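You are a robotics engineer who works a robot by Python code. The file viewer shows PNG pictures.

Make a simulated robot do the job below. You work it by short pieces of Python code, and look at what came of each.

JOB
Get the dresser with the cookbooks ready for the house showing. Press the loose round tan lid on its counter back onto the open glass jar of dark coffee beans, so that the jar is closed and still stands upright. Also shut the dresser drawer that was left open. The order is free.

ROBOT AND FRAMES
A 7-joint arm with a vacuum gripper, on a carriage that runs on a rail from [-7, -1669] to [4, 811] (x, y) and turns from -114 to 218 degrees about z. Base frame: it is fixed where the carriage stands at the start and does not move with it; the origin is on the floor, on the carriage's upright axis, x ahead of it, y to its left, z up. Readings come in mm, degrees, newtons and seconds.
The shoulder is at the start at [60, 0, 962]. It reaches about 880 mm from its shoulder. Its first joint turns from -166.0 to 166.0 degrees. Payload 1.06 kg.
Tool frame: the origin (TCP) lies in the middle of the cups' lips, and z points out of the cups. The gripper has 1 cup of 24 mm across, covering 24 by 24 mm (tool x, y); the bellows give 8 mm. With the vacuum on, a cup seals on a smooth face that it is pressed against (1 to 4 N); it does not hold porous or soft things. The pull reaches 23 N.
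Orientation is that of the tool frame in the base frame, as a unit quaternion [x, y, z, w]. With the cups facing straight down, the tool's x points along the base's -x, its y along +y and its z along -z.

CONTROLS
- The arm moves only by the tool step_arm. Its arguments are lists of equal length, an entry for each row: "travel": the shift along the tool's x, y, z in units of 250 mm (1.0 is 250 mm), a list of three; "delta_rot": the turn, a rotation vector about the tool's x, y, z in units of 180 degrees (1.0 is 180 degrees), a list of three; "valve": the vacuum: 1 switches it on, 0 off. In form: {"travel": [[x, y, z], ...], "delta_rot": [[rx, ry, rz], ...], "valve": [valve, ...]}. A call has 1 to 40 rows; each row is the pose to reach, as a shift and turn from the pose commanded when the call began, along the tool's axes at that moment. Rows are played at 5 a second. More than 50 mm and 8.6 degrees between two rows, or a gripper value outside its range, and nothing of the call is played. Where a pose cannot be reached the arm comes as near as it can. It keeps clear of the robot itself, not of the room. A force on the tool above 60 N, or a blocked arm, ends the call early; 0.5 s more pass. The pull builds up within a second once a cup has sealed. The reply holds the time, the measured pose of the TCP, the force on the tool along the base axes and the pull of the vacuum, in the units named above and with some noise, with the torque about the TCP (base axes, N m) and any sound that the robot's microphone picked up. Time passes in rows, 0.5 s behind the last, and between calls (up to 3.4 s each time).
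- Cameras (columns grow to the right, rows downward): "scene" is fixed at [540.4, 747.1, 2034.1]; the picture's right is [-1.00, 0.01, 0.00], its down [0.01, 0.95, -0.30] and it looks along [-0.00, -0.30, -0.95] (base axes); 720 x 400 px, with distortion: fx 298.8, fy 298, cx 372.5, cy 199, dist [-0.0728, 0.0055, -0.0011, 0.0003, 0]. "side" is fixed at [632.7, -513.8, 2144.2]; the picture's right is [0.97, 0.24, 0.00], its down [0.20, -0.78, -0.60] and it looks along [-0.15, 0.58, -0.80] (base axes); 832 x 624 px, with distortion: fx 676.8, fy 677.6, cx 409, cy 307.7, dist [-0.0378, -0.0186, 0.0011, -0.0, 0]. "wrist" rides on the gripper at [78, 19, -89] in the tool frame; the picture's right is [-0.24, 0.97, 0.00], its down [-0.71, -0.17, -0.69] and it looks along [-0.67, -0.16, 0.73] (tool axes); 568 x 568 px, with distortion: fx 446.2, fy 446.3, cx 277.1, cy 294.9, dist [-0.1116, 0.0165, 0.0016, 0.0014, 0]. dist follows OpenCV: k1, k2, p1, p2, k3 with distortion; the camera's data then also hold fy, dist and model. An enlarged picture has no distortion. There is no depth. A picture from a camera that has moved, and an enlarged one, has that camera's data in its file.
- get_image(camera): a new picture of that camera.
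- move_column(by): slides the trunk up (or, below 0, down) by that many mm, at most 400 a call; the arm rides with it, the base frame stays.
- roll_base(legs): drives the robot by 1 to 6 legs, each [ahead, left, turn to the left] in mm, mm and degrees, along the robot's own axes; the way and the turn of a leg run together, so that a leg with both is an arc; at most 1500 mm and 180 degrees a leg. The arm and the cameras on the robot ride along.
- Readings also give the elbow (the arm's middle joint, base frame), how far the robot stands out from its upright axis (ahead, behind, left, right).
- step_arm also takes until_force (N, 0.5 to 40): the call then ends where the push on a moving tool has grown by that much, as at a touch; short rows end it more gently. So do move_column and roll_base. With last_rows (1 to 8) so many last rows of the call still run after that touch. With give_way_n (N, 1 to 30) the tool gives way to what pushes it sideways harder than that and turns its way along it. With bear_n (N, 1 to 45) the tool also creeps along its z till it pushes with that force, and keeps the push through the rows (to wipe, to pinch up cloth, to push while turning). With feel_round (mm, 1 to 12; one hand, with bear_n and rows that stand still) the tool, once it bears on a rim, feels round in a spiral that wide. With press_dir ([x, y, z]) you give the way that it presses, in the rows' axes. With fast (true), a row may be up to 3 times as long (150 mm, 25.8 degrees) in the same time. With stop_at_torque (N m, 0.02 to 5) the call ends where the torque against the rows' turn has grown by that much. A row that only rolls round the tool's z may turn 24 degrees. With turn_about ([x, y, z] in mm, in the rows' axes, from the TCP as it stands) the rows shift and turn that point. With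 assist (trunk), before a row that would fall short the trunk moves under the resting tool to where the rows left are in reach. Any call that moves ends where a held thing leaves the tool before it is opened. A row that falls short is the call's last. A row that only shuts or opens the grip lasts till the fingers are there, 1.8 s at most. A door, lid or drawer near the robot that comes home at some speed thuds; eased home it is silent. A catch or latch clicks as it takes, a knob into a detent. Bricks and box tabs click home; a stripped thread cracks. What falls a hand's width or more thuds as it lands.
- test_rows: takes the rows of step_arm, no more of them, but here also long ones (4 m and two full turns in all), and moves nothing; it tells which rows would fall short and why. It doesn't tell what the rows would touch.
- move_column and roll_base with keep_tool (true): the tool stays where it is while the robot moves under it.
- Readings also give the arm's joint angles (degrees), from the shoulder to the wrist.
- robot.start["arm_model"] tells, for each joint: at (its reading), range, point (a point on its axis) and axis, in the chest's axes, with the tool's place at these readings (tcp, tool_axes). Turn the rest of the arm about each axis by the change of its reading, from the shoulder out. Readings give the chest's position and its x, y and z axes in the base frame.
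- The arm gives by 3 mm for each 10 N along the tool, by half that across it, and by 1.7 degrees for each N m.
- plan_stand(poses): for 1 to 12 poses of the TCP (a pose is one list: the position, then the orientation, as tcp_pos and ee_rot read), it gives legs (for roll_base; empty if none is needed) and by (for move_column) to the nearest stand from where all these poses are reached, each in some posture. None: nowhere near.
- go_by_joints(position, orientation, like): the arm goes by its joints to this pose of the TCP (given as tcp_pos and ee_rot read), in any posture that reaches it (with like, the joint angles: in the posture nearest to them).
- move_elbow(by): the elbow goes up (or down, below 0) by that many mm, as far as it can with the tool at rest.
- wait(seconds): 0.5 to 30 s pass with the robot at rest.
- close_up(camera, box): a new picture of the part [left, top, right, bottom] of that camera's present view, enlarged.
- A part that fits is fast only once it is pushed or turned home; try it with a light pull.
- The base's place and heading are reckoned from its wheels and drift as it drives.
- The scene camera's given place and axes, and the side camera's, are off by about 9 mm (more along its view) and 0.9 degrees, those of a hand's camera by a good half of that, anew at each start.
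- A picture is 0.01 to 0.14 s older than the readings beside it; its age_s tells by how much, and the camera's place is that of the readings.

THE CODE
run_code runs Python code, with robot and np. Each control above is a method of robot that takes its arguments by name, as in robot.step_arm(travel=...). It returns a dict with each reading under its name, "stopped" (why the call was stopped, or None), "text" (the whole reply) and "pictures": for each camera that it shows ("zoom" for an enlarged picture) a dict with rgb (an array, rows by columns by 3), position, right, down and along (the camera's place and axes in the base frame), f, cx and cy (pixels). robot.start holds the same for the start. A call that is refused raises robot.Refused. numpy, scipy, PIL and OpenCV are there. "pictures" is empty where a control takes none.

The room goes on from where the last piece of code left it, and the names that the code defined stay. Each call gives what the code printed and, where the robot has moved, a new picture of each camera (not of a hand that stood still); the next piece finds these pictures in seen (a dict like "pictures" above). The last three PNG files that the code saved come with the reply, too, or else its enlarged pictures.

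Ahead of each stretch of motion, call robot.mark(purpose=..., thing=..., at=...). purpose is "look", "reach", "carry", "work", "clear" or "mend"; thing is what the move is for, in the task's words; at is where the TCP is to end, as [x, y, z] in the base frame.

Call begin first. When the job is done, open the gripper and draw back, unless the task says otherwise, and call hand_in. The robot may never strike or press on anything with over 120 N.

Request:
begin()

```text
The code runs in /workdir/runs/start0.
t: 0.0
tcp_pos: [400.3, -104.6, 1252.9]
ee_rot: [0.0, 1.0, 0.0, 0.0]
force: [-0.3, -1.2, 0.7]
ft_torque: [0.01, 0.05, -0.02]
pull: 0.0
joint angles: [13.9, 1.3, -3.6, 67.8, 0.1, 110.9, -17.4]
elbow: [98.7, -11.6, 1294.5]
trunk travel left (down, up): [-369.0, 221.0]
robot x, y, heading: [2.3, 1.2, -0.1]
stands out: [447.0, 223.0, 1022.0, 1879.0]
chest position: [-0.6, -0.9, 960.1]
chest axes: [[1.0, 0.0, 0.0], [0.0, 1.0, 0.0], [0.0, 0.0, 1.0]]
at 0 s; pictures: scene, wrist, side
```

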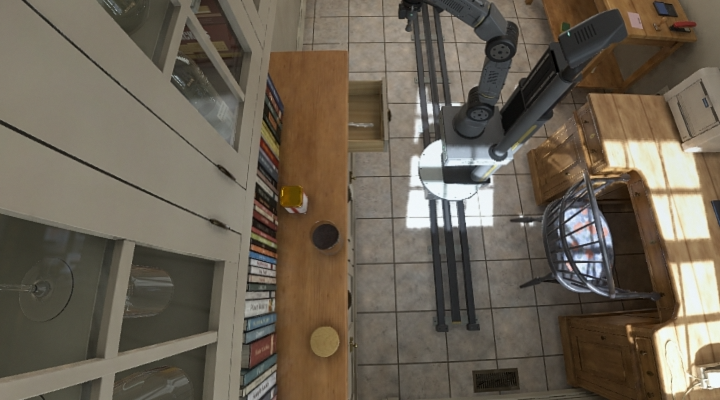

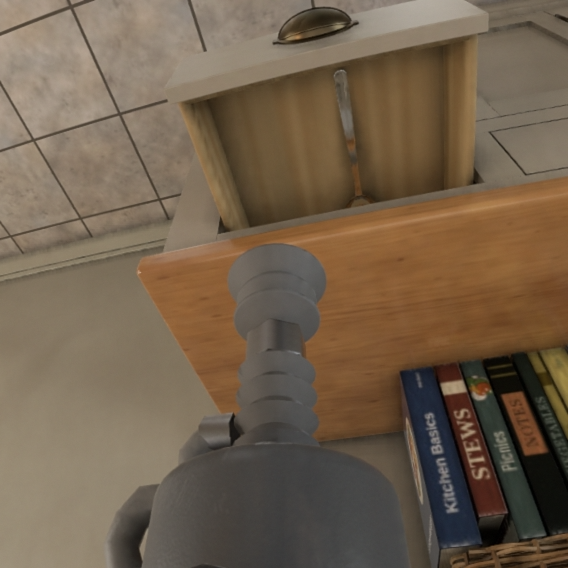

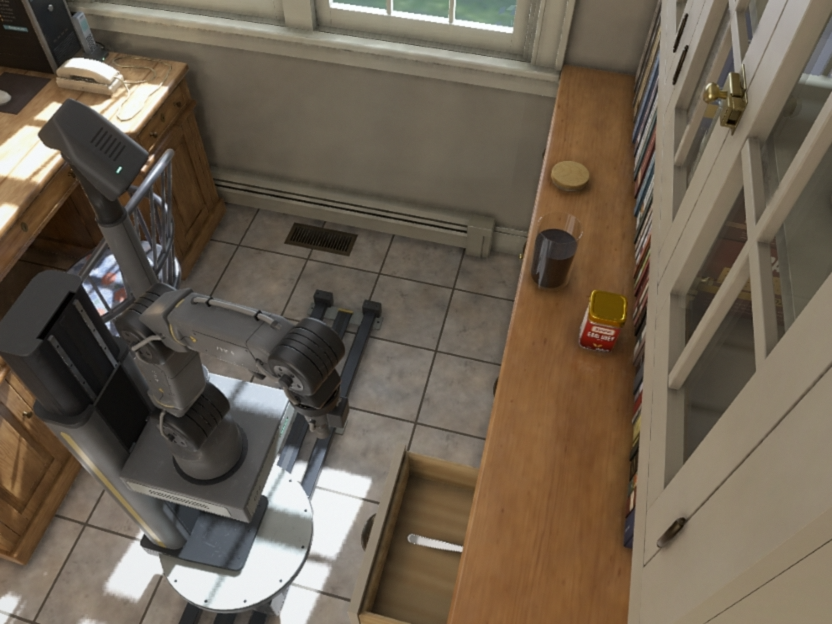

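```python
import cv2, json
from PIL import Image
s=robot.start
for k,v in s.items():
    if k!='pictures': print(k, v)
for c,p in s['pictures'].items():
    print(c,{k:(v if k!='rgb' else v.shape) for k,v in p.items()})
z1=robot.close_up(camera='scene',box=[270,170,370,270])
z2=robot.close_up(camera='scene',box=[285,300,365,380])
z3=robot.close_up(camera='side',box=[490,150,640,300])
for z in (z1,z2,z3):
    print(z['text'])
    print({k:(v if k!='rgb' else v.shape) for k,v in z['pictures']['zoom'].items()})
```

```text
stopped None
text t: 0.0
tcp_pos: [400.3, -104.6, 1252.9]
ee_rot: [0.0, 1.0, 0.0, 0.0]
force: [-0.3, -1.2, 0.7]
ft_torque: [0.01, 0.05, -0.02]
pull: 0.0
joint angles: [13.9, 1.3, -3.6, 67.8, 0.1, 110.9, -17.4]
elbow: [98.7, -11.6, 1294.5]
trunk travel left (down, up): [-369.0, 221.0]
robot x, y, heading: [2.3, 1.2, -0.1]
stands out: [447.0, 223.0, 1022.0, 1879.0]
chest position: [-0.6, -0.9, 960.1]
chest axes: [[1.0, 0.0, 0.0], [0.0, 1.0, 0.0], [0.0, 0.0, 1.0]]
t 0.0
tcp_pos [400.3, -104.6, 1252.9]
ee_rot [0.0, 1.0, 0.0, 0.0]
force [-0.3, -1.2, 0.7]
ft_torque [0.01, 0.05, -0.02]
pull 0.0
joint angles [13.9, 1.3, -3.6, 67.8, 0.1, 110.9, -17.4]
elbow [98.7, -11.6, 1294.5]
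trunk travel left (down, up) [-369.0, 221.0]
robot x, y, heading [2.3, 1.2, -0.1]
stands out [447.0, 223.0, 1022.0, 1879.0]
chest position [-0.6, -0.9, 960.1]
chest axes [[1.0, 0.0, 0.0], [0.0, 1.0, 0.0], [0.0, 0.0, 1.0]]
arm_model {'at': [13.86, 1.26, -3.62, 67.85, 0.09, 110.89, -17.44], 'range': [[-164.0, 164.0], [-84.0, 118.0], [-147.0, 147.0], [2.0, 147.0], [-164.0, 164.0], [-115.0, 115.0], [-172.0, 172.0]], 'point': [[60.0, 0.0, -163.7], [60.0, 0.0, 0.0], [62.1, -0.5, 99.4], [102.4, -12.9, 330.5], [189.0, -40.0, 404.7], [399.7, -106.2, 489.0], [399.7, -106.2, 419.0]], 'axis': [[0.0, 0.0, -1.0], [0.2395, 0.9709, 0.0], [0.0214, -0.0053, 0.9998], [0.3003, 0.9538, -0.0014], [0.8913, -0.2801, 0.3566], [0.2998, 0.954, 0.0001], [0.0, 0.0001, -1.0]], 'slides': [False, False, False, False, False, False, False], 'tcp': [399.7, -106.2, 291.0], 'tool_axes': [[-1.0, 0.0, 0.0], [0.0, 1.0, 0.0001], [0.0, 0.0001, -1.0]]}
scene {'position': array([ 540.4,  747.1, 2034.1]), 'right': array([-0.9999,  0.013 ,  0.    ]), 'down': array([ 0.0124,  0.954 , -0.2996]), 'along': array([-0.0039, -0.2996, -0.9541]), 'f': 298.8, 'cx': 372.5, 'cy': 199.0, 'fy': 298.0, 'dist': array([-0.0728,  0.0055, -0.0011,  0.0003,  0.    ]), 'model': 'radial', 'age_s': 0.076, 'rgb': (400, 720, 3)}
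wrist {'position': array([ 320.4,  -87.4, 1342.8]), 'right': array([2.338e-01, 9.722e-01, 4.000e-04]), 'down': array([ 0.7076, -0.1704,  0.6858]), 'along': array([ 0.6668, -0.1601, -0.7278]), 'f': 446.2, 'cx': 277.1, 'cy': 294.9, 'fy': 446.3, 'dist': array([-0.1116,  0.0165,  0.0016,  0.0014,  0.    ]), 'model': 'radial', 'age_s': 0.029, 'rgb': (568, 568, 3)}
side {'position': array([ 632.7, -513.8, 2144.2]), 'right': array([0.9697, 0.2442, 0.    ]), 'down': array([ 0.1956, -0.777 , -0.5983]), 'along': array([-0.1461,  0.5802, -0.8012]), 'f': 676.8, 'cx': 409.0, 'cy': 307.7, 'fy': 677.6, 'dist': array([-0.0378, -0.0186,  0.0011, -0.    ,  0.    ]), 'model': 'radial', 'age_s': 0.049, 'rgb': (624, 832, 3)}
3.92 times; it has an f, cx and cy of its own
{'position': array([ 540.4,  747.1, 2034.1]), 'right': array([-0.9999,  0.013 ,  0.    ]), 'down': array([ 0.0124,  0.954 , -0.2996]), 'along': array([-0.0039, -0.2996, -0.9541]), 'f': 1172.5, 'cx': 568.8, 'cy': 115.1, 'age_s': 0.076, 'rgb': (399, 720, 3)}
4.63 times; it has an f, cx and cy of its own
{'position': array([ 540.4,  747.1, 2034.1]), 'right': array([-0.9999,  0.013 ,  0.    ]), 'down': array([ 0.0124,  0.954 , -0.2996]), 'along': array([-0.0039, -0.2996, -0.9541]), 'f': 1382.5, 'cx': 587.7, 'cy': -473.3, 'age_s': 0.076, 'rgb': (399, 720, 3)}
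4.15 times; it has an f, cx and cy of its own
{'position': array([ 632.7, -513.8, 2144.2]), 'right': array([0.9697, 0.2442, 0.    ]), 'down': array([ 0.1956, -0.777 , -0.5983]), 'along': array([-0.1461,  0.5802, -0.8012]), 'f': 2809.8, 'cx': -235.5, 'cy': 659.3, 'age_s': 0.049, 'rgb': (627, 832, 3)}
at 0 s; pictures: 002_zoom.png, 003_zoom.png, 004_zoom.png
```

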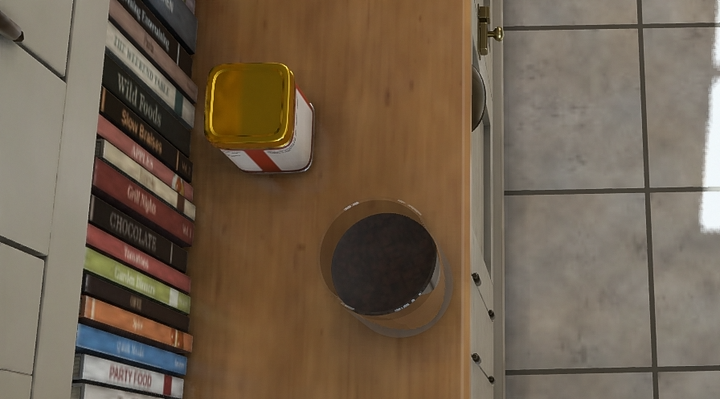

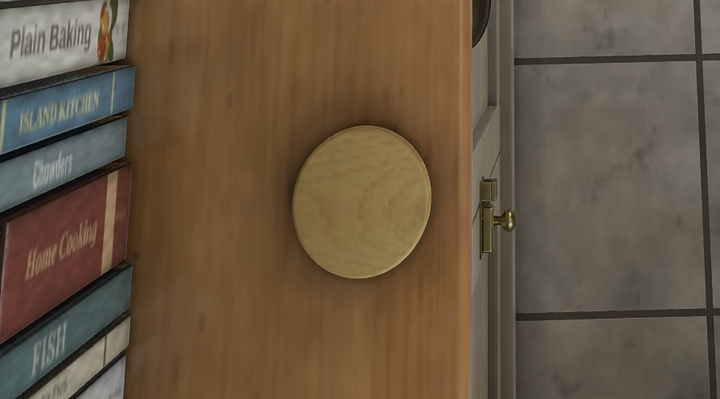

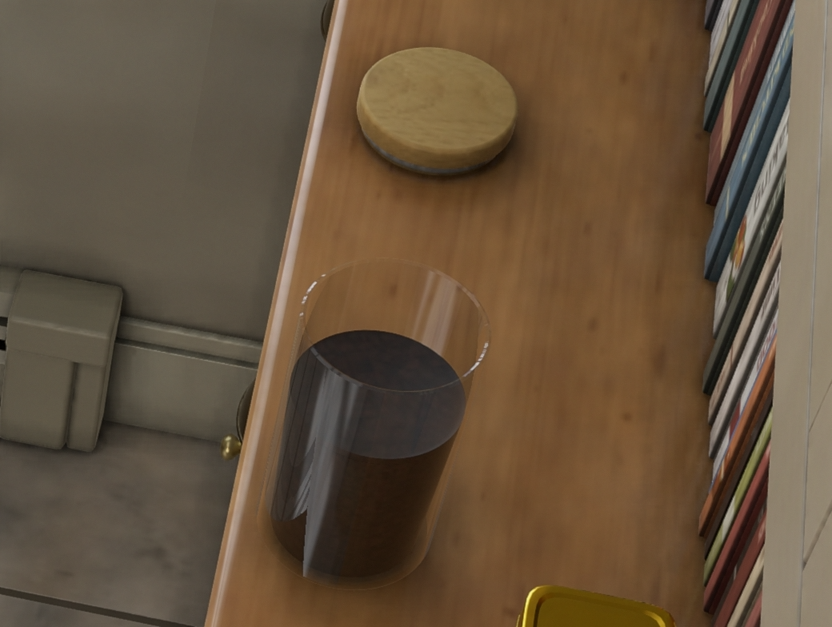

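```python
from scipy.spatial.transform import Rotation as Rot
from scipy.optimize import least_squares
def ray(p,u,v):
    f=p['f']; fy=p.get('fy',f)
    if 'dist' in p and p['dist'] is not None:
        K=np.array([[f,0,p['cx']],[0,fy,p['cy']],[0,0,1.]])
        x,y=cv2.undistortPointsIter(np.array([[[u,v]]],float),K,np.array(p['dist'],float),None,None,(3,50,1e-9))[0,0]
    else:
        x,y=(u-p['cx'])/f,(v-p['cy'])/fy
    d=np.array(p['right'])*x+np.array(p['down'])*y+np.array(p['along'])
    return np.array(p['position'],float),d/np.linalg.norm(d)
def proj(p,X):
    X=np.atleast_2d(X)-np.array(p['position'])
    x=X@np.array(p['right']);y=X@np.array(p['down']);z=X@np.array(p['along'])
    x=x/z;y=y/z
    if 'dist' in p and p['dist'] is not None:
        k1,k2,p1,p2,k3=p['dist'];r2=x*x+y*y
        g=1+k1*r2+k2*r2**2+k3*r2**3
        x,y=x*g+2*p1*x*y+p2*(r2+2*x*x), y*g+p1*(r2+2*y*y)+2*p2*x*y
    return np.c_[p['f']*x+p['cx'],p.get('fy',p['f'])*y+p['cy']]
def hit(p,u,v,val,ax=2):
    o,d=ray(p,u,v); return o+d*(val-o[ax])/d[ax]
def tri(*rs):
    A=np.zeros((3,3));b=np.zeros(3)
    for o,d in rs:
        M=np.eye(3)-np.outer(d,d);A+=M;b+=M@o
    X=np.linalg.solve(A,b)
    return X,[float(np.linalg.norm(np.cross(X-o,d))) for o,d in rs]
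Z1,Z2,Z3=[z['pictures']['zoom'] for z in (z1,z2,z3)]
np.set_printoptions(precision=2,suppress=True)
print('lid',tri(ray(Z2,361,204),ray(Z3,438,100)))
print('jar rim',tri(ray(Z1,379,257),ray(Z3,395,324)))
P0=s['pictures']
z4=robot.close_up(camera='scene',box=[310,60,420,170])
z5=robot.close_up(camera='side',box=[320,430,520,624])
z6=robot.close_up(camera='side',box=[270,350,380,460])
Z4,Z5,Z6=[z['pictures']['zoom'] for z in (z4,z5,z6)]
```

```text
lid (array([713.85, 916.1 , 913.88]), [4.362196400757949, 4.362196400757725])
jar rim (array([ 700.53,  564.48, 1062.03]), [3.583116680774463, 3.5831166807744768])
at 0 s; pictures: 005_zoom.png, 006_zoom.png, 007_zoom.png
```

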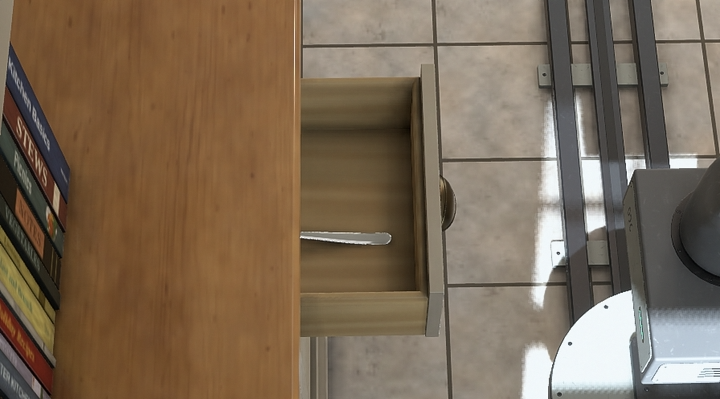

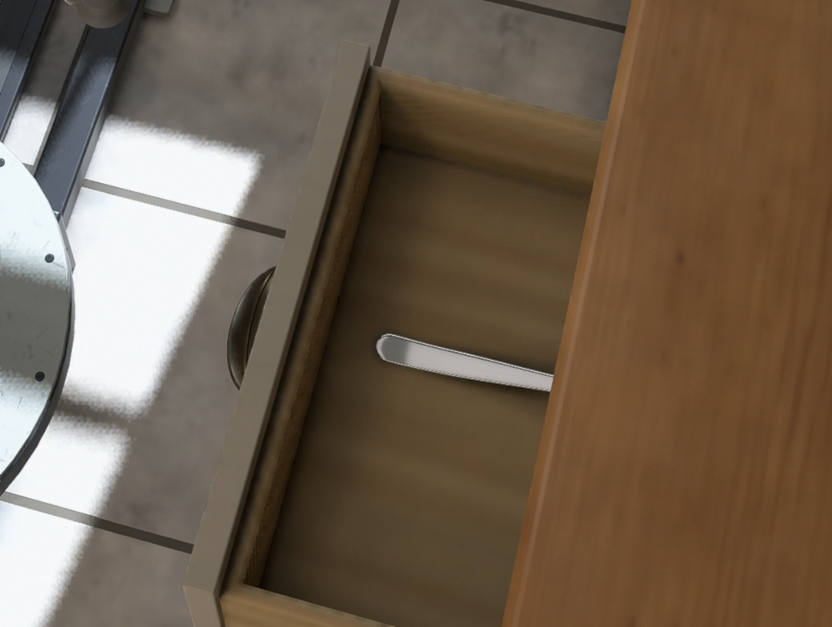

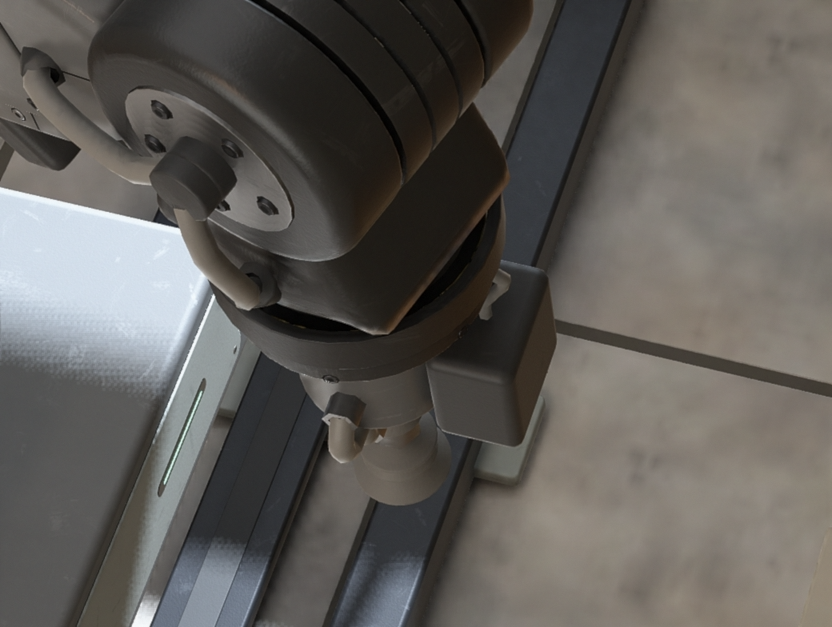

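```python
z7=robot.close_up(camera='wrist',box=[120,0,420,300])
z8=robot.close_up(camera='wrist',box=[300,0,560,260])
z9=robot.close_up(camera='scene',box=[370,0,530,150])
Z7,Z8,Z9=[z['pictures']['zoom'] for z in (z7,z8,z9)]
print('drawer top +y inner',tri(ray(Z4,429,293),ray(Z5,368,43)))
print('drawer top +y outer',tri(ray(Z4,443,293),ray(Z5,342,41)))
print('drawer top -y outer',tri(ray(Z4,434,64),ray(Z5,184,586)))
print('drawer top -y inner',tri(ray(Z4,421,64),ray(Z5,215,592)))
print('tcp in Z6',proj(Z6,s['tcp_pos']),'in Z9',proj(Z9,s['tcp_pos']))
```

```text
drawer top +y inner (array([475.21,  90.37, 828.3 ]), [3.146645294371713, 3.146645294371805])
drawer top +y outer (array([457.44,  88.95, 825.21]), [2.8304666981295643, 2.830466698129536])
drawer top -y outer (array([ 458.38, -260.19,  830.73]), [4.476623256133327, 4.476623256133506])
drawer top -y inner (array([ 476.41, -259.19,  832.13]), [4.377746812614236, 4.377746812614268])
tcp in Z6 [[404.86 423.05]] in Z9 [[252.78  92.07]]
at 0 s; pictures: 008_zoom.png, 009_zoom.png, 010_zoom.png
```

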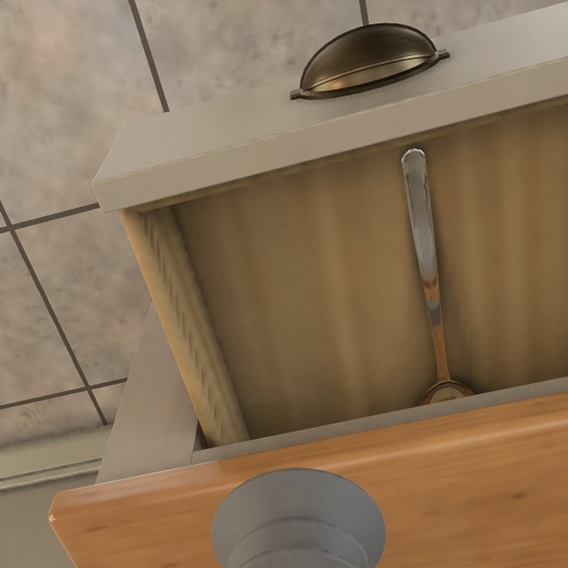

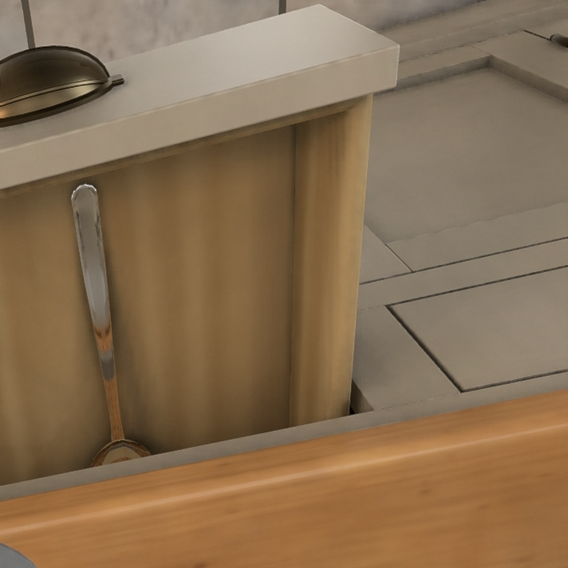

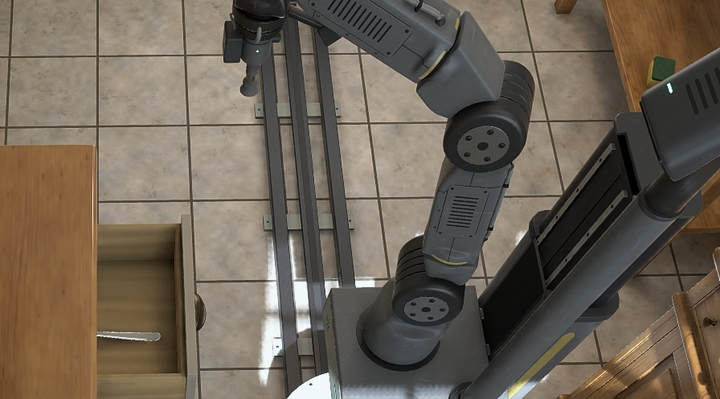

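```python
print('top +y outer',tri(ray(Z4,443,293),ray(Z5,342,41),ray(Z8,399,45)))
print('top -y outer',tri(ray(Z4,434,64),ray(Z5,184,586),ray(Z7,92,184)))
print('counter corner',tri(ray(Z9,95,146),ray(Z7,50,519)))
for z in (815,825,835,845):
    a=hit(Z8,399,45,z);b=hit(Z7,92,184,z)
    print(z,a,b,np.linalg.norm(a-b),'bottom',hit(Z8,320,4,a[0],0),hit(Z7,127,121,b[0],0),'handle',hit(Z7,292,95,b[0]-2,0),hit(Z7,449,53,b[0]-2,0))
    print('   next drawer top corner',hit(Z8,462,391,z),'bottom',hit(Z8,386,305,hit(Z8,462,391,z)[0],0))
print('counter edge scene', [hit(Z9,96,v,890) for v in (146,390)], hit(Z2,471,200,890), hit(Z1,471,200,890))
print('books', hit(Z1,190,300,890), hit(Z2,130,200,890))
za=robot.close_up(camera='scene',box=[180,0,420,200])
zb=robot.close_up(camera='side',box=[480,0,832,330])
zc=robot.close_up(camera='scene',box=[300,180,520,400])
ZA,ZB,ZC=[z['pictures']['zoom'] for z in (za,zb,zc)]
```

```text
top +y outer (array([455.08,  95.25, 830.6 ]), [6.211811866828124, 8.03210772274947, 11.428369040861734])
top -y outer (array([ 456.14, -257.63,  825.9 ]), [7.953275987150549, 3.4471914668040173, 7.100777829205327])
counter corner (array([ 644.4 , -355.26,  902.32]), [2.710755788159072, 2.7107557881590103])
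815 [454.23 111.82 815.  ] [ 454.58 -254.77  815.  ] 366.58876935041616 bottom [454.23 112.36 680.93] [ 454.58 -255.26  671.74] handle [ 452.58 -123.72  738.19] [452.58 -17.76 740.3 ]
   next drawer top corner [665.71 172.58 815.  ] bottom [665.71 172.55 675.47]
825 [451.69 108.05 825.  ] [ 452.04 -251.6   825.  ] 359.64316932483047 bottom [451.69 108.57 693.47] [ 452.04 -252.08  684.46] handle [ 450.04 -123.03  749.82] [450.04 -19.1  751.89]
   next drawer top corner [659.17 167.66 825.  ] bottom [659.17 167.63 688.11]
835 [449.16 104.27 835.  ] [ 449.5  -248.43  835.  ] 352.69756929924466 bottom [449.16 104.79 706.01] [ 449.5  -248.9   697.17] handle [ 447.5  -122.33  761.45] [447.5  -20.44 763.48]
   next drawer top corner [652.63 162.73 835.  ] bottom [652.63 162.7  700.76]
845 [446.62 100.5  845.  ] [ 446.95 -245.26  845.  ] 345.75196927365886 bottom [446.62 101.   718.55] [ 446.95 -245.72  709.89] handle [ 444.95 -121.63  773.08] [444.95 -21.78 775.07]
   next drawer top corner [646.09 157.81 845.  ] bottom [646.09 157.78 713.4 ]
counter edge scene [array([ 644.81, -370.79,  890.  ]), array([638.55, 152.09, 890.  ])] [630.41 917.59 890.  ] [634.67 475.55 890.  ]
books [907.27 571.88 890.  ] [886.93 914.25 890.  ]
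at 0 s; pictures: 011_zoom.png, 012_zoom.png, 013_zoom.png
```

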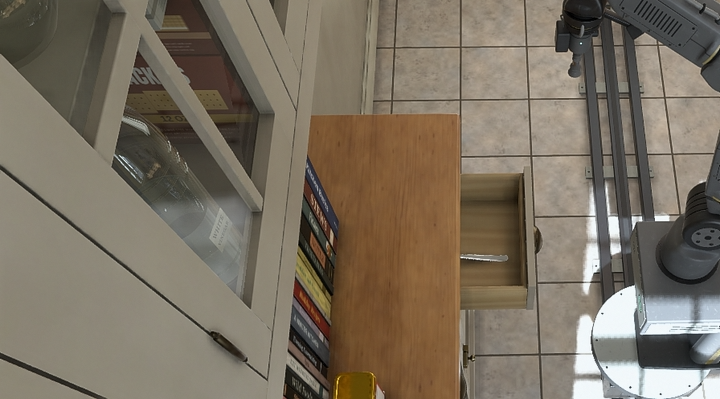

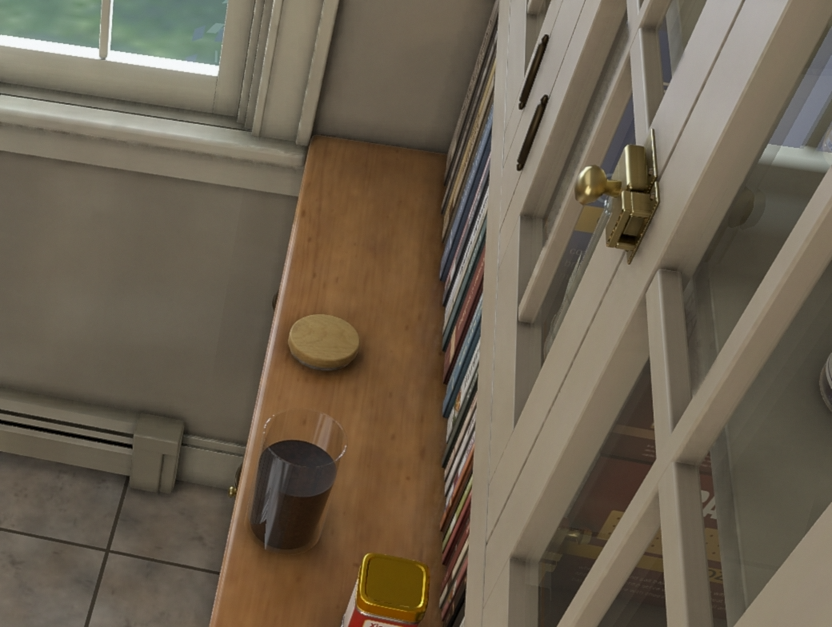

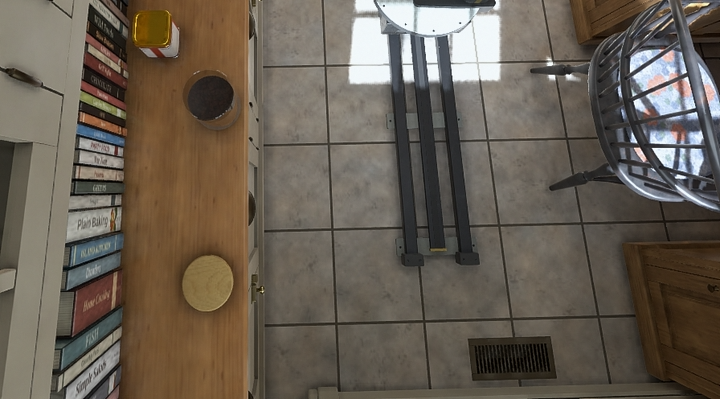

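```python
print('hinge',tri(ray(ZA,229,346),ray(ZB,532,132)), tri(ray(ZC,20,75),ray(ZB,533,72)))
print('tin',tri(ray(Z1,251,105),ray(ZB,393,581)))
for x in (850,870,890):
    print(x,'cab bottom edge',hit(ZC,60,200,x,0),hit(ZB,476,300,x,0),'latch',hit(ZB,640,200,x,0), hit(ZB,590,185,x-35,0))
AM=s['arm_model']
def fk(q,full=False):
    R=np.eye(3);t=np.zeros(3);pts=[]
    for i in range(7):
        p=np.array(AM['point'][i]);a=np.array(AM['axis'][i]);a=a/np.linalg.norm(a)
        pts.append(R@p+t)
        Ri=Rot.from_rotvec(a*np.radians(q[i]-AM['at'][i])).as_matrix()
        t=R@(p-Ri@p)+t;R=R@Ri
    P=R@np.array(AM['tcp'])+t; Rt=R@np.array(AM['tool_axes']).T
    return (P,Rt,pts) if full else (P,Rt)
DOWN=Rot.from_quat([0,1,0,0])
def pitch(a): return Rot.from_euler('y',-a,degrees=True)*DOWN   # a: cup lifted from down toward +x
print(pitch(60).as_matrix())
def rows(p0,R0,poses,valve):
    tr=[(R0.inv().apply(np.array(p)-p0)/250).tolist() for p,R in poses]
    dr=[((R0.inv()*R).as_rotvec()/np.pi).tolist() for p,R in poses]
    return dict(travel=tr,delta_rot=dr,valve=[valve]*len(poses) if np.isscalar(valve) else list(valve))
cmd_p=np.array(s['tcp_pos']);cmd_R=DOWN
for a in (45,60,75,90):
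    r=robot.test_rows(**rows(cmd_p,cmd_R,[([400,-20,950],pitch(a*.7)),([420,20,780],pitch(a)),([540,20,780],pitch(a)),([665,20,780],pitch(a))],0))
    print(a,r['text'])
```

```text
hinge (array([ 821.13,  526.13, 1512.44]), [2.876307247808566, 2.87630724780858]) (array([ 823.14,  625.36, 1511.89]), [1.1891601949268316, 1.189160194927002])
tin (array([ 828.16,  413.16, 1013.46]), [1.3089782915641577, 1.3089782915639603])
850 cab bottom edge [ 850.    751.25 1313.88] [ 850.    639.6  1239.65] latch [ 850.    239.66 1651.06] [ 815.    231.27 1662.03]
870 cab bottom edge [ 870.    751.51 1267.36] [ 870.    745.76 1156.39] latch [ 870.    309.01 1605.67] [ 835.    313.01 1609.13]
890 cab bottom edge [ 890.    751.78 1220.83] [ 890.    851.91 1073.14] latch [ 890.    378.36 1560.28] [ 855.    394.75 1556.23]
[[-0.5   0.    0.87]
 [ 0.    1.    0.  ]
 [-0.87  0.   -0.5 ]]
45 would fall short: row 2, 3 (row 2: joint 4 at its end (1 is at the shoulder); short by 147.0 mm and 11.0 degrees; another posture of the arm reaches the last pose; with assist the robot looks for a place from which the rows are in reach)
60 would fall short: row 1, 2, 3 (row 1: joint 4 at its end (1 is at the shoulder); short by 19.0 mm and 3.0 degrees; another posture of the arm reaches the last pose; with assist the robot looks for a place from which the rows are in reach)
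75 would fall short: row 1, 2, 3, 4 (row 1: joint 4 at its end (1 is at the shoulder); short by 47.0 mm and 8.0 degrees; another posture of the arm reaches the last pose; with assist the robot looks for a place from which the rows are in reach)
90 would fall short: row 1, 2, 3, 4 (row 1: joint 4 at its end (1 is at the shoulder); short by 69.0 mm and 14.0 degrees; another posture of the arm reaches the last pose; with assist the robot looks for a place from which the rows are in reach)
at 0 s; pictures: scene, wrist, side
```

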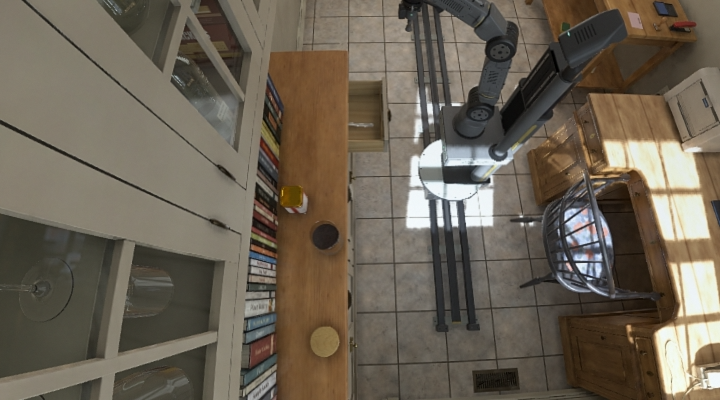

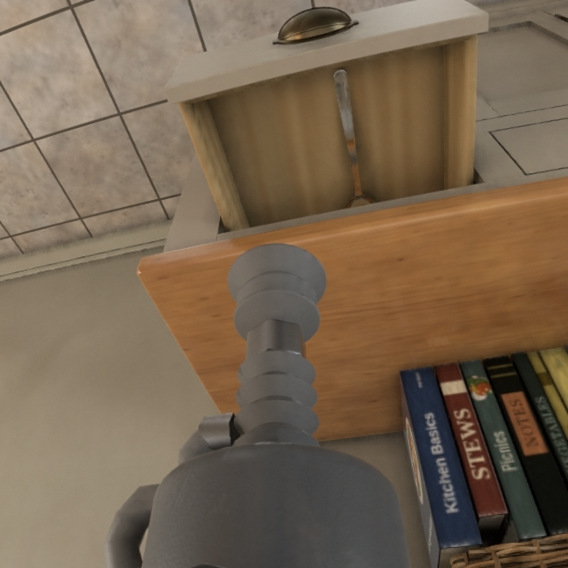

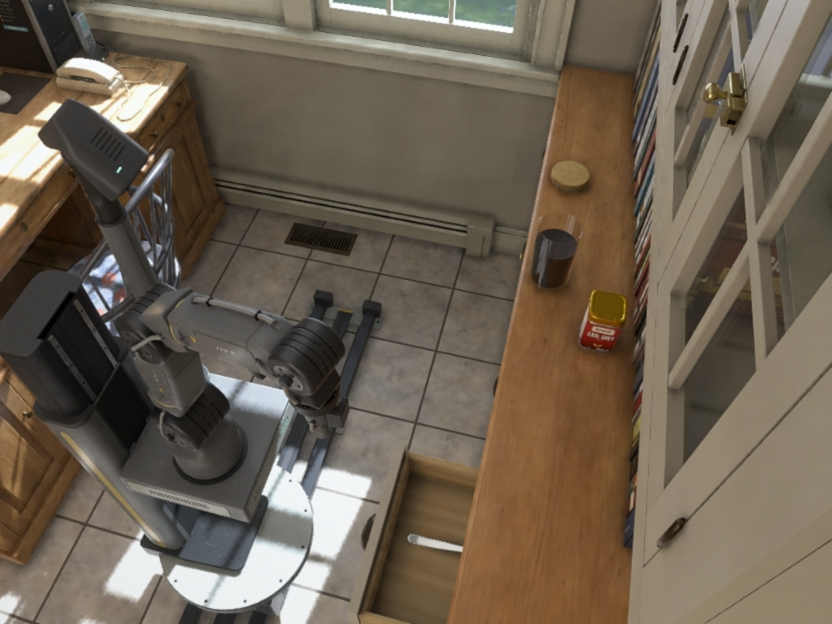

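```python
qd=[0,1,0,0]
print(robot.plan_stand(poses=[[714,916,905]+qd,[714,916,1130]+qd])['text'])
print(robot.plan_stand(poses=[[700,564,1070]+qd,[700,564,1130]+qd])['text'])
print(robot.plan_stand(poses=[[714,916,905]+qd,[700,564,1070]+qd,[700,564,1120]+qd])['text'])
qp=pitch(75).as_quat().tolist()
print(robot.plan_stand(poses=[[420,20,780]+qp,[665,20,780]+qp])['text'])
for q4 in (2,10,15,20,30,40,50):
    P,R,pts=fk([0,0,0,q4,0,0,0],True); print(q4,np.linalg.norm(pts[5]-pts[1]))
```

```text
legs: None
by: None
legs: None
by: None
legs: None
by: None
legs: []
by: 100.0
2 680.2142921110783
10 682.8943495246298
15 682.880995957811
20 681.5684658705839
30 675.0583594224164
40 663.41366190546
50 646.7231587134609
at 0 s; pictures: scene, wrist, side
```

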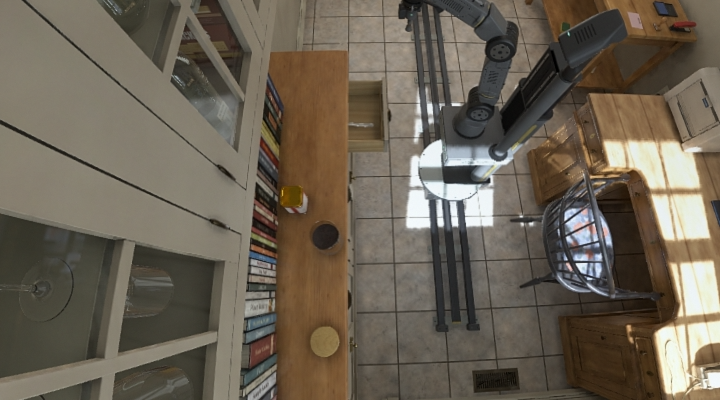

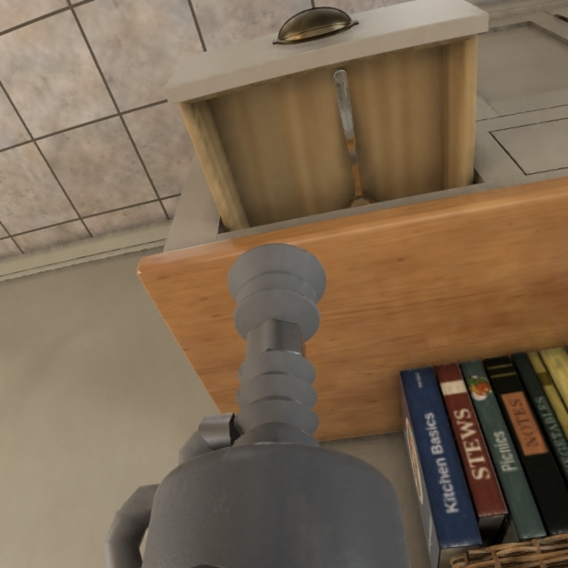

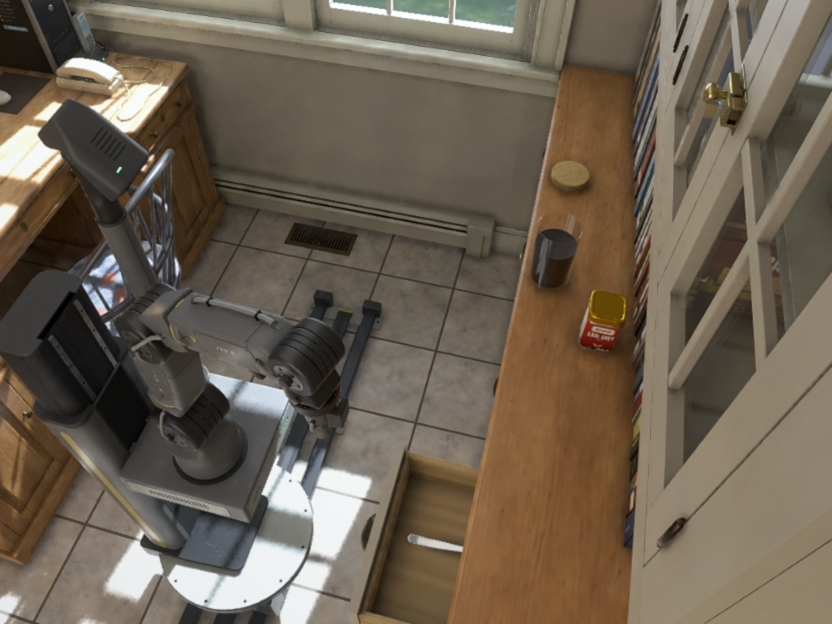

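```python
for P in ([714,916,910],[690,916,910],[660,916,910],[700,564,1075],[680,564,1075],[650,564,1075],[700,0,1075],[700,0,1120],[714,105,910],[714,0,910]):
    print(P,robot.plan_stand(poses=[P+qd])['text'].replace('\n',' '))
for x in (690,700,710,720,730,740):
    print(x,robot.test_rows(**rows(cmd_p,cmd_R,[([550,0,900],DOWN),([x,0,764],DOWN)],0))['text'])
print(robot.test_rows(**rows(cmd_p,cmd_R,[([700,0,1110],DOWN)],0))['text'])
print(robot.test_rows(**rows(cmd_p,cmd_R,[([710,105,910],DOWN)],0))['text'])
```

```text
[714, 916, 910] legs: None by: None
[690, 916, 910] legs: [[3.6, 808.7, 0.0]] by: 100.0
[660, 916, 910] legs: [[3.6, 808.7, 0.0]] by: 100.0
[700, 564, 1075] legs: [[2.3, 520.7, 0.0]] by: 200.0
[680, 564, 1075] legs: [[2.3, 520.7, 0.0]] by: 200.0
[650, 564, 1075] legs: [[2.3, 520.7, 0.0]] by: 200.0
[700, 0, 1075] legs: None by: None
[700, 0, 1120] legs: None by: None
[714, 105, 910] legs: None by: None
[714, 0, 910] legs: None by: None
690 every row is in reach
700 every row is in reach
710 every row is in reach
720 every row is in reach
730 every row is in reach
740 every row is in reach
would fall short: row 1 (row 1: joint 6 at its end (1 is at the shoulder); short by 75.0 mm and 0.0 degrees; the last pose is in reach with the trunk moved by 150.0 mm; with assist the robot looks for a place from which the rows are in reach)
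every row is in reach
at 0 s; pictures: scene, wrist, side
```

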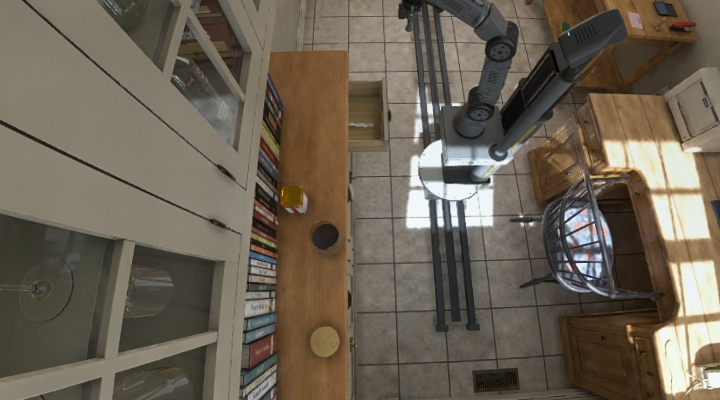

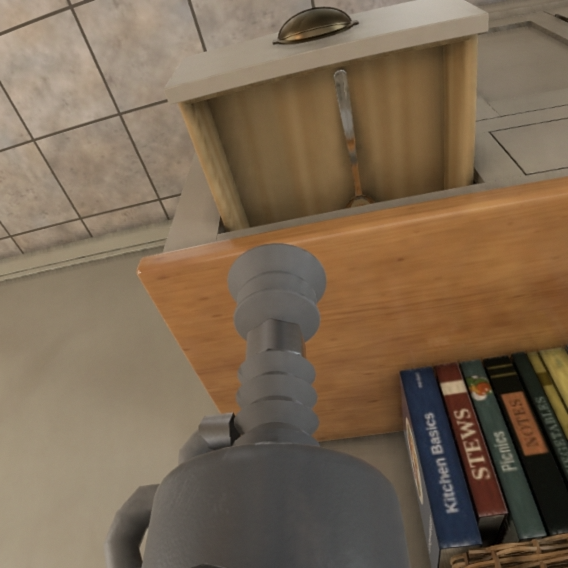

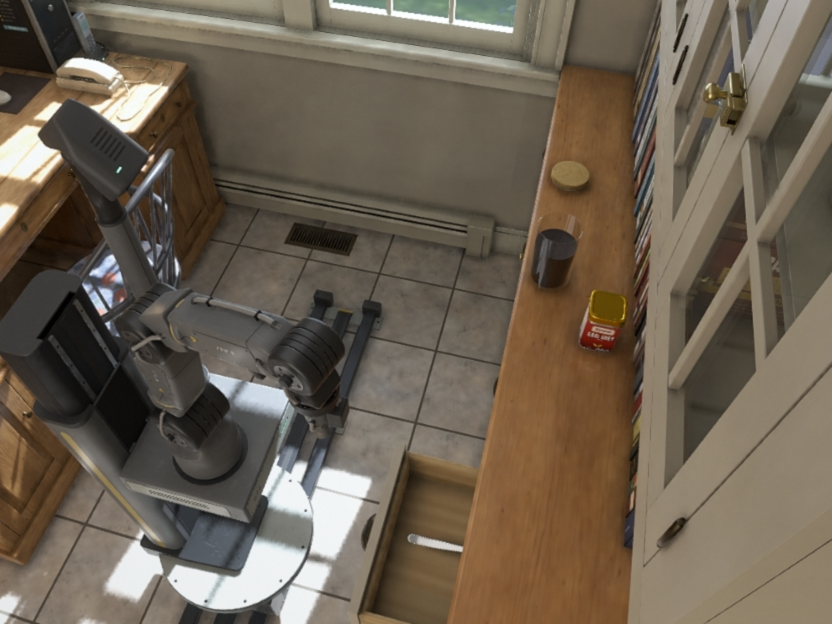

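```python
robot.mark(purpose='reach',thing='round tan lid',at=[714,916,914])
r=robot.roll_base(legs=[[1,805,0]])
print(r['text'])
r=robot.move_column(by=210,keep_tool=True)
print(r['text'])
```

```text
t: 4.4
tcp_pos: [404.1, 692.5, 1252.7]
ee_rot: [-0.004, 1.0, 0.001, -0.001]
force: [0.5, 0.5, 0.1]
ft_torque: [0.04, -0.01, 0.0]
pull: 0.1
joint angles: [13.9, 1.3, -3.6, 67.9, 0.1, 110.9, -17.4]
elbow: [103.0, 783.1, 1292.0]
trunk travel left (down, up): [-369.0, 221.0]
robot x, y, heading: [2.1, 795.0, 0.4]
stands out: [447.0, 223.0, 227.0, 2675.0]
chest position: [2.5, 795.0, 961.6]
chest axes: [[1.0, 0.0062, 0.0], [-0.0062, 1.0, -0.0001], [0.0, 0.0001, 1.0]]
t: 8.0
tcp_pos: [403.7, 690.8, 1252.4]
ee_rot: [-0.003, 1.0, 0.0, -0.001]
force: [0.1, 0.4, 0.0]
ft_torque: [0.02, -0.02, 0.04]
pull: 0.0
joint angles: [14.5, -4.5, -2.7, 109.7, -0.2, 74.9, -17.1]
elbow: [74.8, 791.2, 1505.5]
trunk travel left (down, up): [-579.0, 11.0]
robot x, y, heading: [2.0, 795.4, 0.4]
stands out: [447.0, 223.0, 227.0, 2675.0]
chest position: [3.1, 795.6, 1171.1]
chest axes: [[1.0, 0.0062, 0.0], [-0.0062, 1.0, 0.0], [0.0, 0.0, 1.0]]
at 8 s; pictures: scene, wrist, side
```

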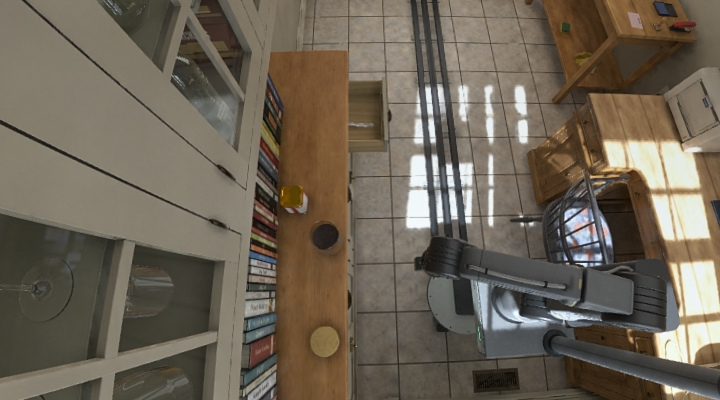

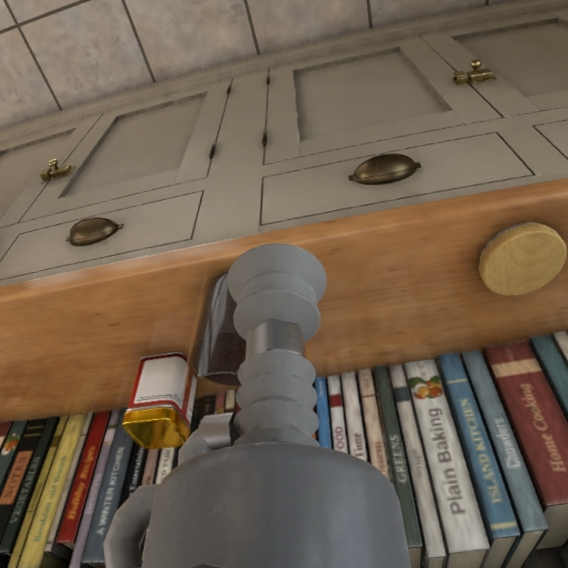

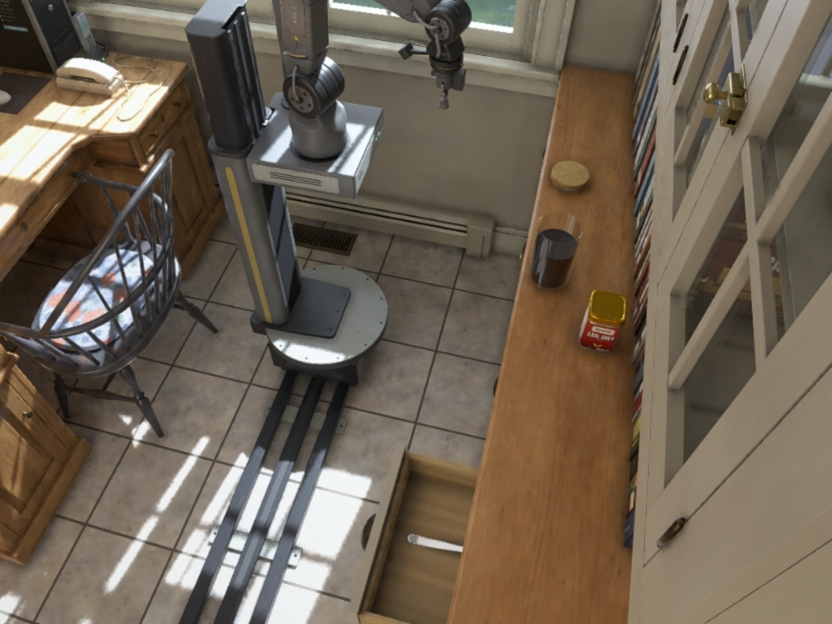

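```python
R1=r; P1=seen
def zoom(cam,box):
    z=robot.close_up(camera=cam,box=[float(b) for b in box]); return z['pictures']['zoom']
W1lid=zoom('wrist',[468,210,568,310])
S1cup=zoom('side',[375,40,513,144])
W1cup=zoom('wrist',[180,230,360,410])
for p in (P1['wrist'],W1lid,W1cup): print({k:(v if k!='rgb' else v.shape) for k,v in p.items()})
print(proj(S1cup,r['tcp_pos']),proj(W1cup,r['tcp_pos']),proj(W1lid,[714,916,914]))
```

```text
{'position': array([ 324.9,  710.1, 1341.4]), 'right': array([0.23, 0.97, 0.  ]), 'down': array([ 0.71, -0.17,  0.68]), 'along': array([ 0.67, -0.16, -0.73]), 'f': 446.2, 'cx': 277.1, 'cy': 294.9, 'fy': 446.3, 'dist': array([-0.11,  0.02,  0.  ,  0.  ,  0.  ]), 'model': 'radial', 'age_s': 0.043, 'rgb': (568, 568, 3)}
{'position': array([ 324.9,  710.1, 1341.4]), 'right': array([0.23, 0.97, 0.  ]), 'down': array([ 0.71, -0.17,  0.68]), 'along': array([ 0.67, -0.16, -0.73]), 'f': 2265.5, 'cx': -987.7, 'cy': 472.7, 'age_s': 0.043, 'rgb': (568, 568, 3)}
{'position': array([ 324.9,  710.1, 1341.4]), 'right': array([0.23, 0.97, 0.  ]), 'down': array([ 0.71, -0.17,  0.68]), 'along': array([ 0.67, -0.16, -0.73]), 'f': 1391.8, 'cx': 306.9, 'cy': 204.4, 'age_s': 0.043, 'rgb': (568, 568, 3)}
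[[406.7  359.33]] [[298.29 183.45]] [[230.1  257.57]]
at 8 s; pictures: 046_zoom.png, 047_zoom.png, 048_zoom.png
```

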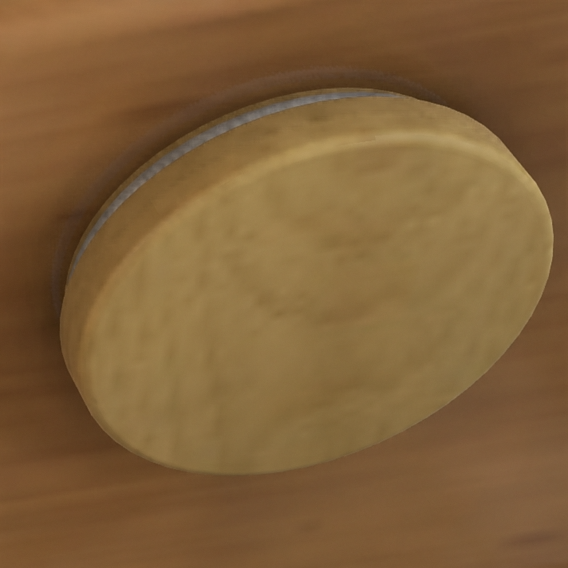

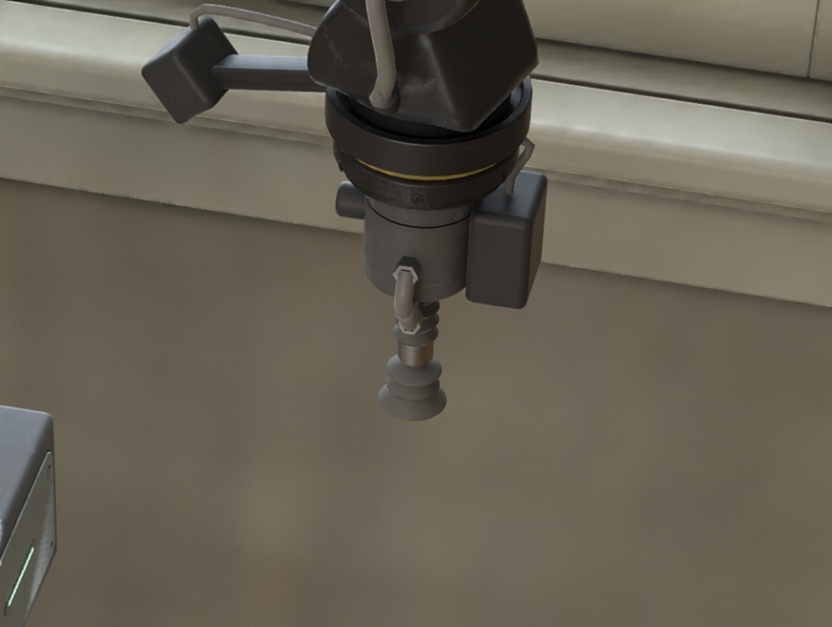

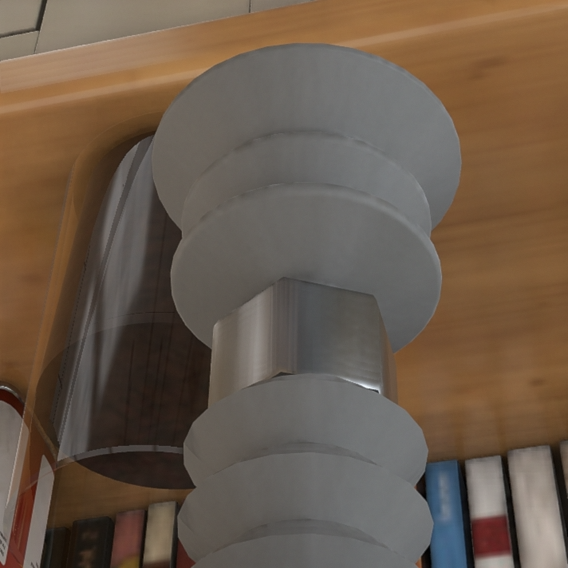

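```python
from scipy.interpolate import CubicSpline, PchipInterpolator
from scipy.spatial.transform import Slerp
cmd_p=np.array(r['tcp_pos']); cmd_R=Rot.from_euler('z',0.36,degrees=True)*DOWN
def plan(wps,step=42,dstep=7.0,ease=True):
    ps=np.array([cmd_p]+[np.array(w[0],float) for w in wps]); Rs=Rot.concatenate([cmd_R]+[w[1] for w in wps])
    seg=[max(np.linalg.norm(ps[i+1]-ps[i])/step,np.degrees((Rs[i].inv()*Rs[i+1]).magnitude())/dstep,1e-3) for i in range(len(ps)-1)]
    u=np.r_[0,np.cumsum(seg)]
    f=PchipInterpolator(u,ps,axis=0); sl=Slerp(u,Rs)
    uu=np.linspace(0,u[-1],600); pp=f(uu); rr=sl(uu)
    c=np.r_[0,np.cumsum(np.maximum(np.linalg.norm(np.diff(pp,axis=0),axis=1)/step,np.degrees((rr[:-1].inv()*rr[1:]).magnitude())/dstep)+1e-9)]
    L=c[-1]
    if ease and L>1:
        n=int(np.ceil(L-0.9)); w=np.r_[0.5,np.ones(n),0.4]
    else: w=np.ones(max(1,int(np.ceil(L))))
    k=np.clip(np.interp(np.cumsum(w)/w.sum()*L,c,uu),0,u[-1])
    return [(f(x),sl([x])[0]) for x in k]
LOG=[]
def go(wps,valve,step=42,dstep=7.0,ease=True,hold=0,**kw):
    global cmd_p,cmd_R
    poses=plan(wps,step,dstep,ease); poses+= [poses[-1]]*hold
    r=robot.step_arm(**rows(cmd_p,cmd_R,poses,valve),**kw)
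    if r['stopped'] is None and 'bear_n' not in kw: cmd_p,cmd_R=np.array(poses[-1][0]),poses[-1][1]
    else: cmd_p=np.array(r['tcp_pos']); cmd_R=poses[-1][1] if (poses[-1][1].inv()*cmd_R).magnitude()<1e-3 else Rot.from_quat(r['ee_rot'])
    LOG.append(r); print('stopped:',r['stopped'],'| cmd',cmd_p); print(r['text'])
    return r
robot.mark(purpose='reach',thing='round tan lid',at=[718,930,914])
R2=go([([500,765,1172],DOWN)],0)
P2={c:robot.get_image(camera=c)['pictures'][c] for c in ('wrist','side','scene')}
print(proj(P2['wrist'],[[700,570,1062],[718,930,914]]))
```

```text
stopped: None | cmd [ 500.  765. 1172.]
t: 9.6
tcp_pos: [500.7, 765.6, 1173.3]
ee_rot: [0.001, 1.0, 0.0, -0.001]
force: [-0.6, -0.5, 0.0]
ft_torque: [-0.01, -0.04, 0.0]
pull: 0.1
joint angles: [7.1, 12.9, 3.2, 102.4, -0.8, 64.8, -3.2]
elbow: [176.4, 783.5, 1486.7]
joints allow a turn about the tool's z of: [180.0, -170.0]
trunk travel left (down, up): [-579.0, 11.0]
robot x, y, heading: [2.1, 795.4, 0.4]
stands out: [541.0, 223.0, 227.0, 2675.0]
chest position: [3.1, 795.7, 1171.0]
chest axes: [[1.0, 0.0062, 0.0], [-0.0062, 1.0, 0.0], [0.0, 0.0, 1.0]]
[[109.47 408.72]
 [495.15 238.59]]
at 10 s; pictures: scene, wrist, side
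```

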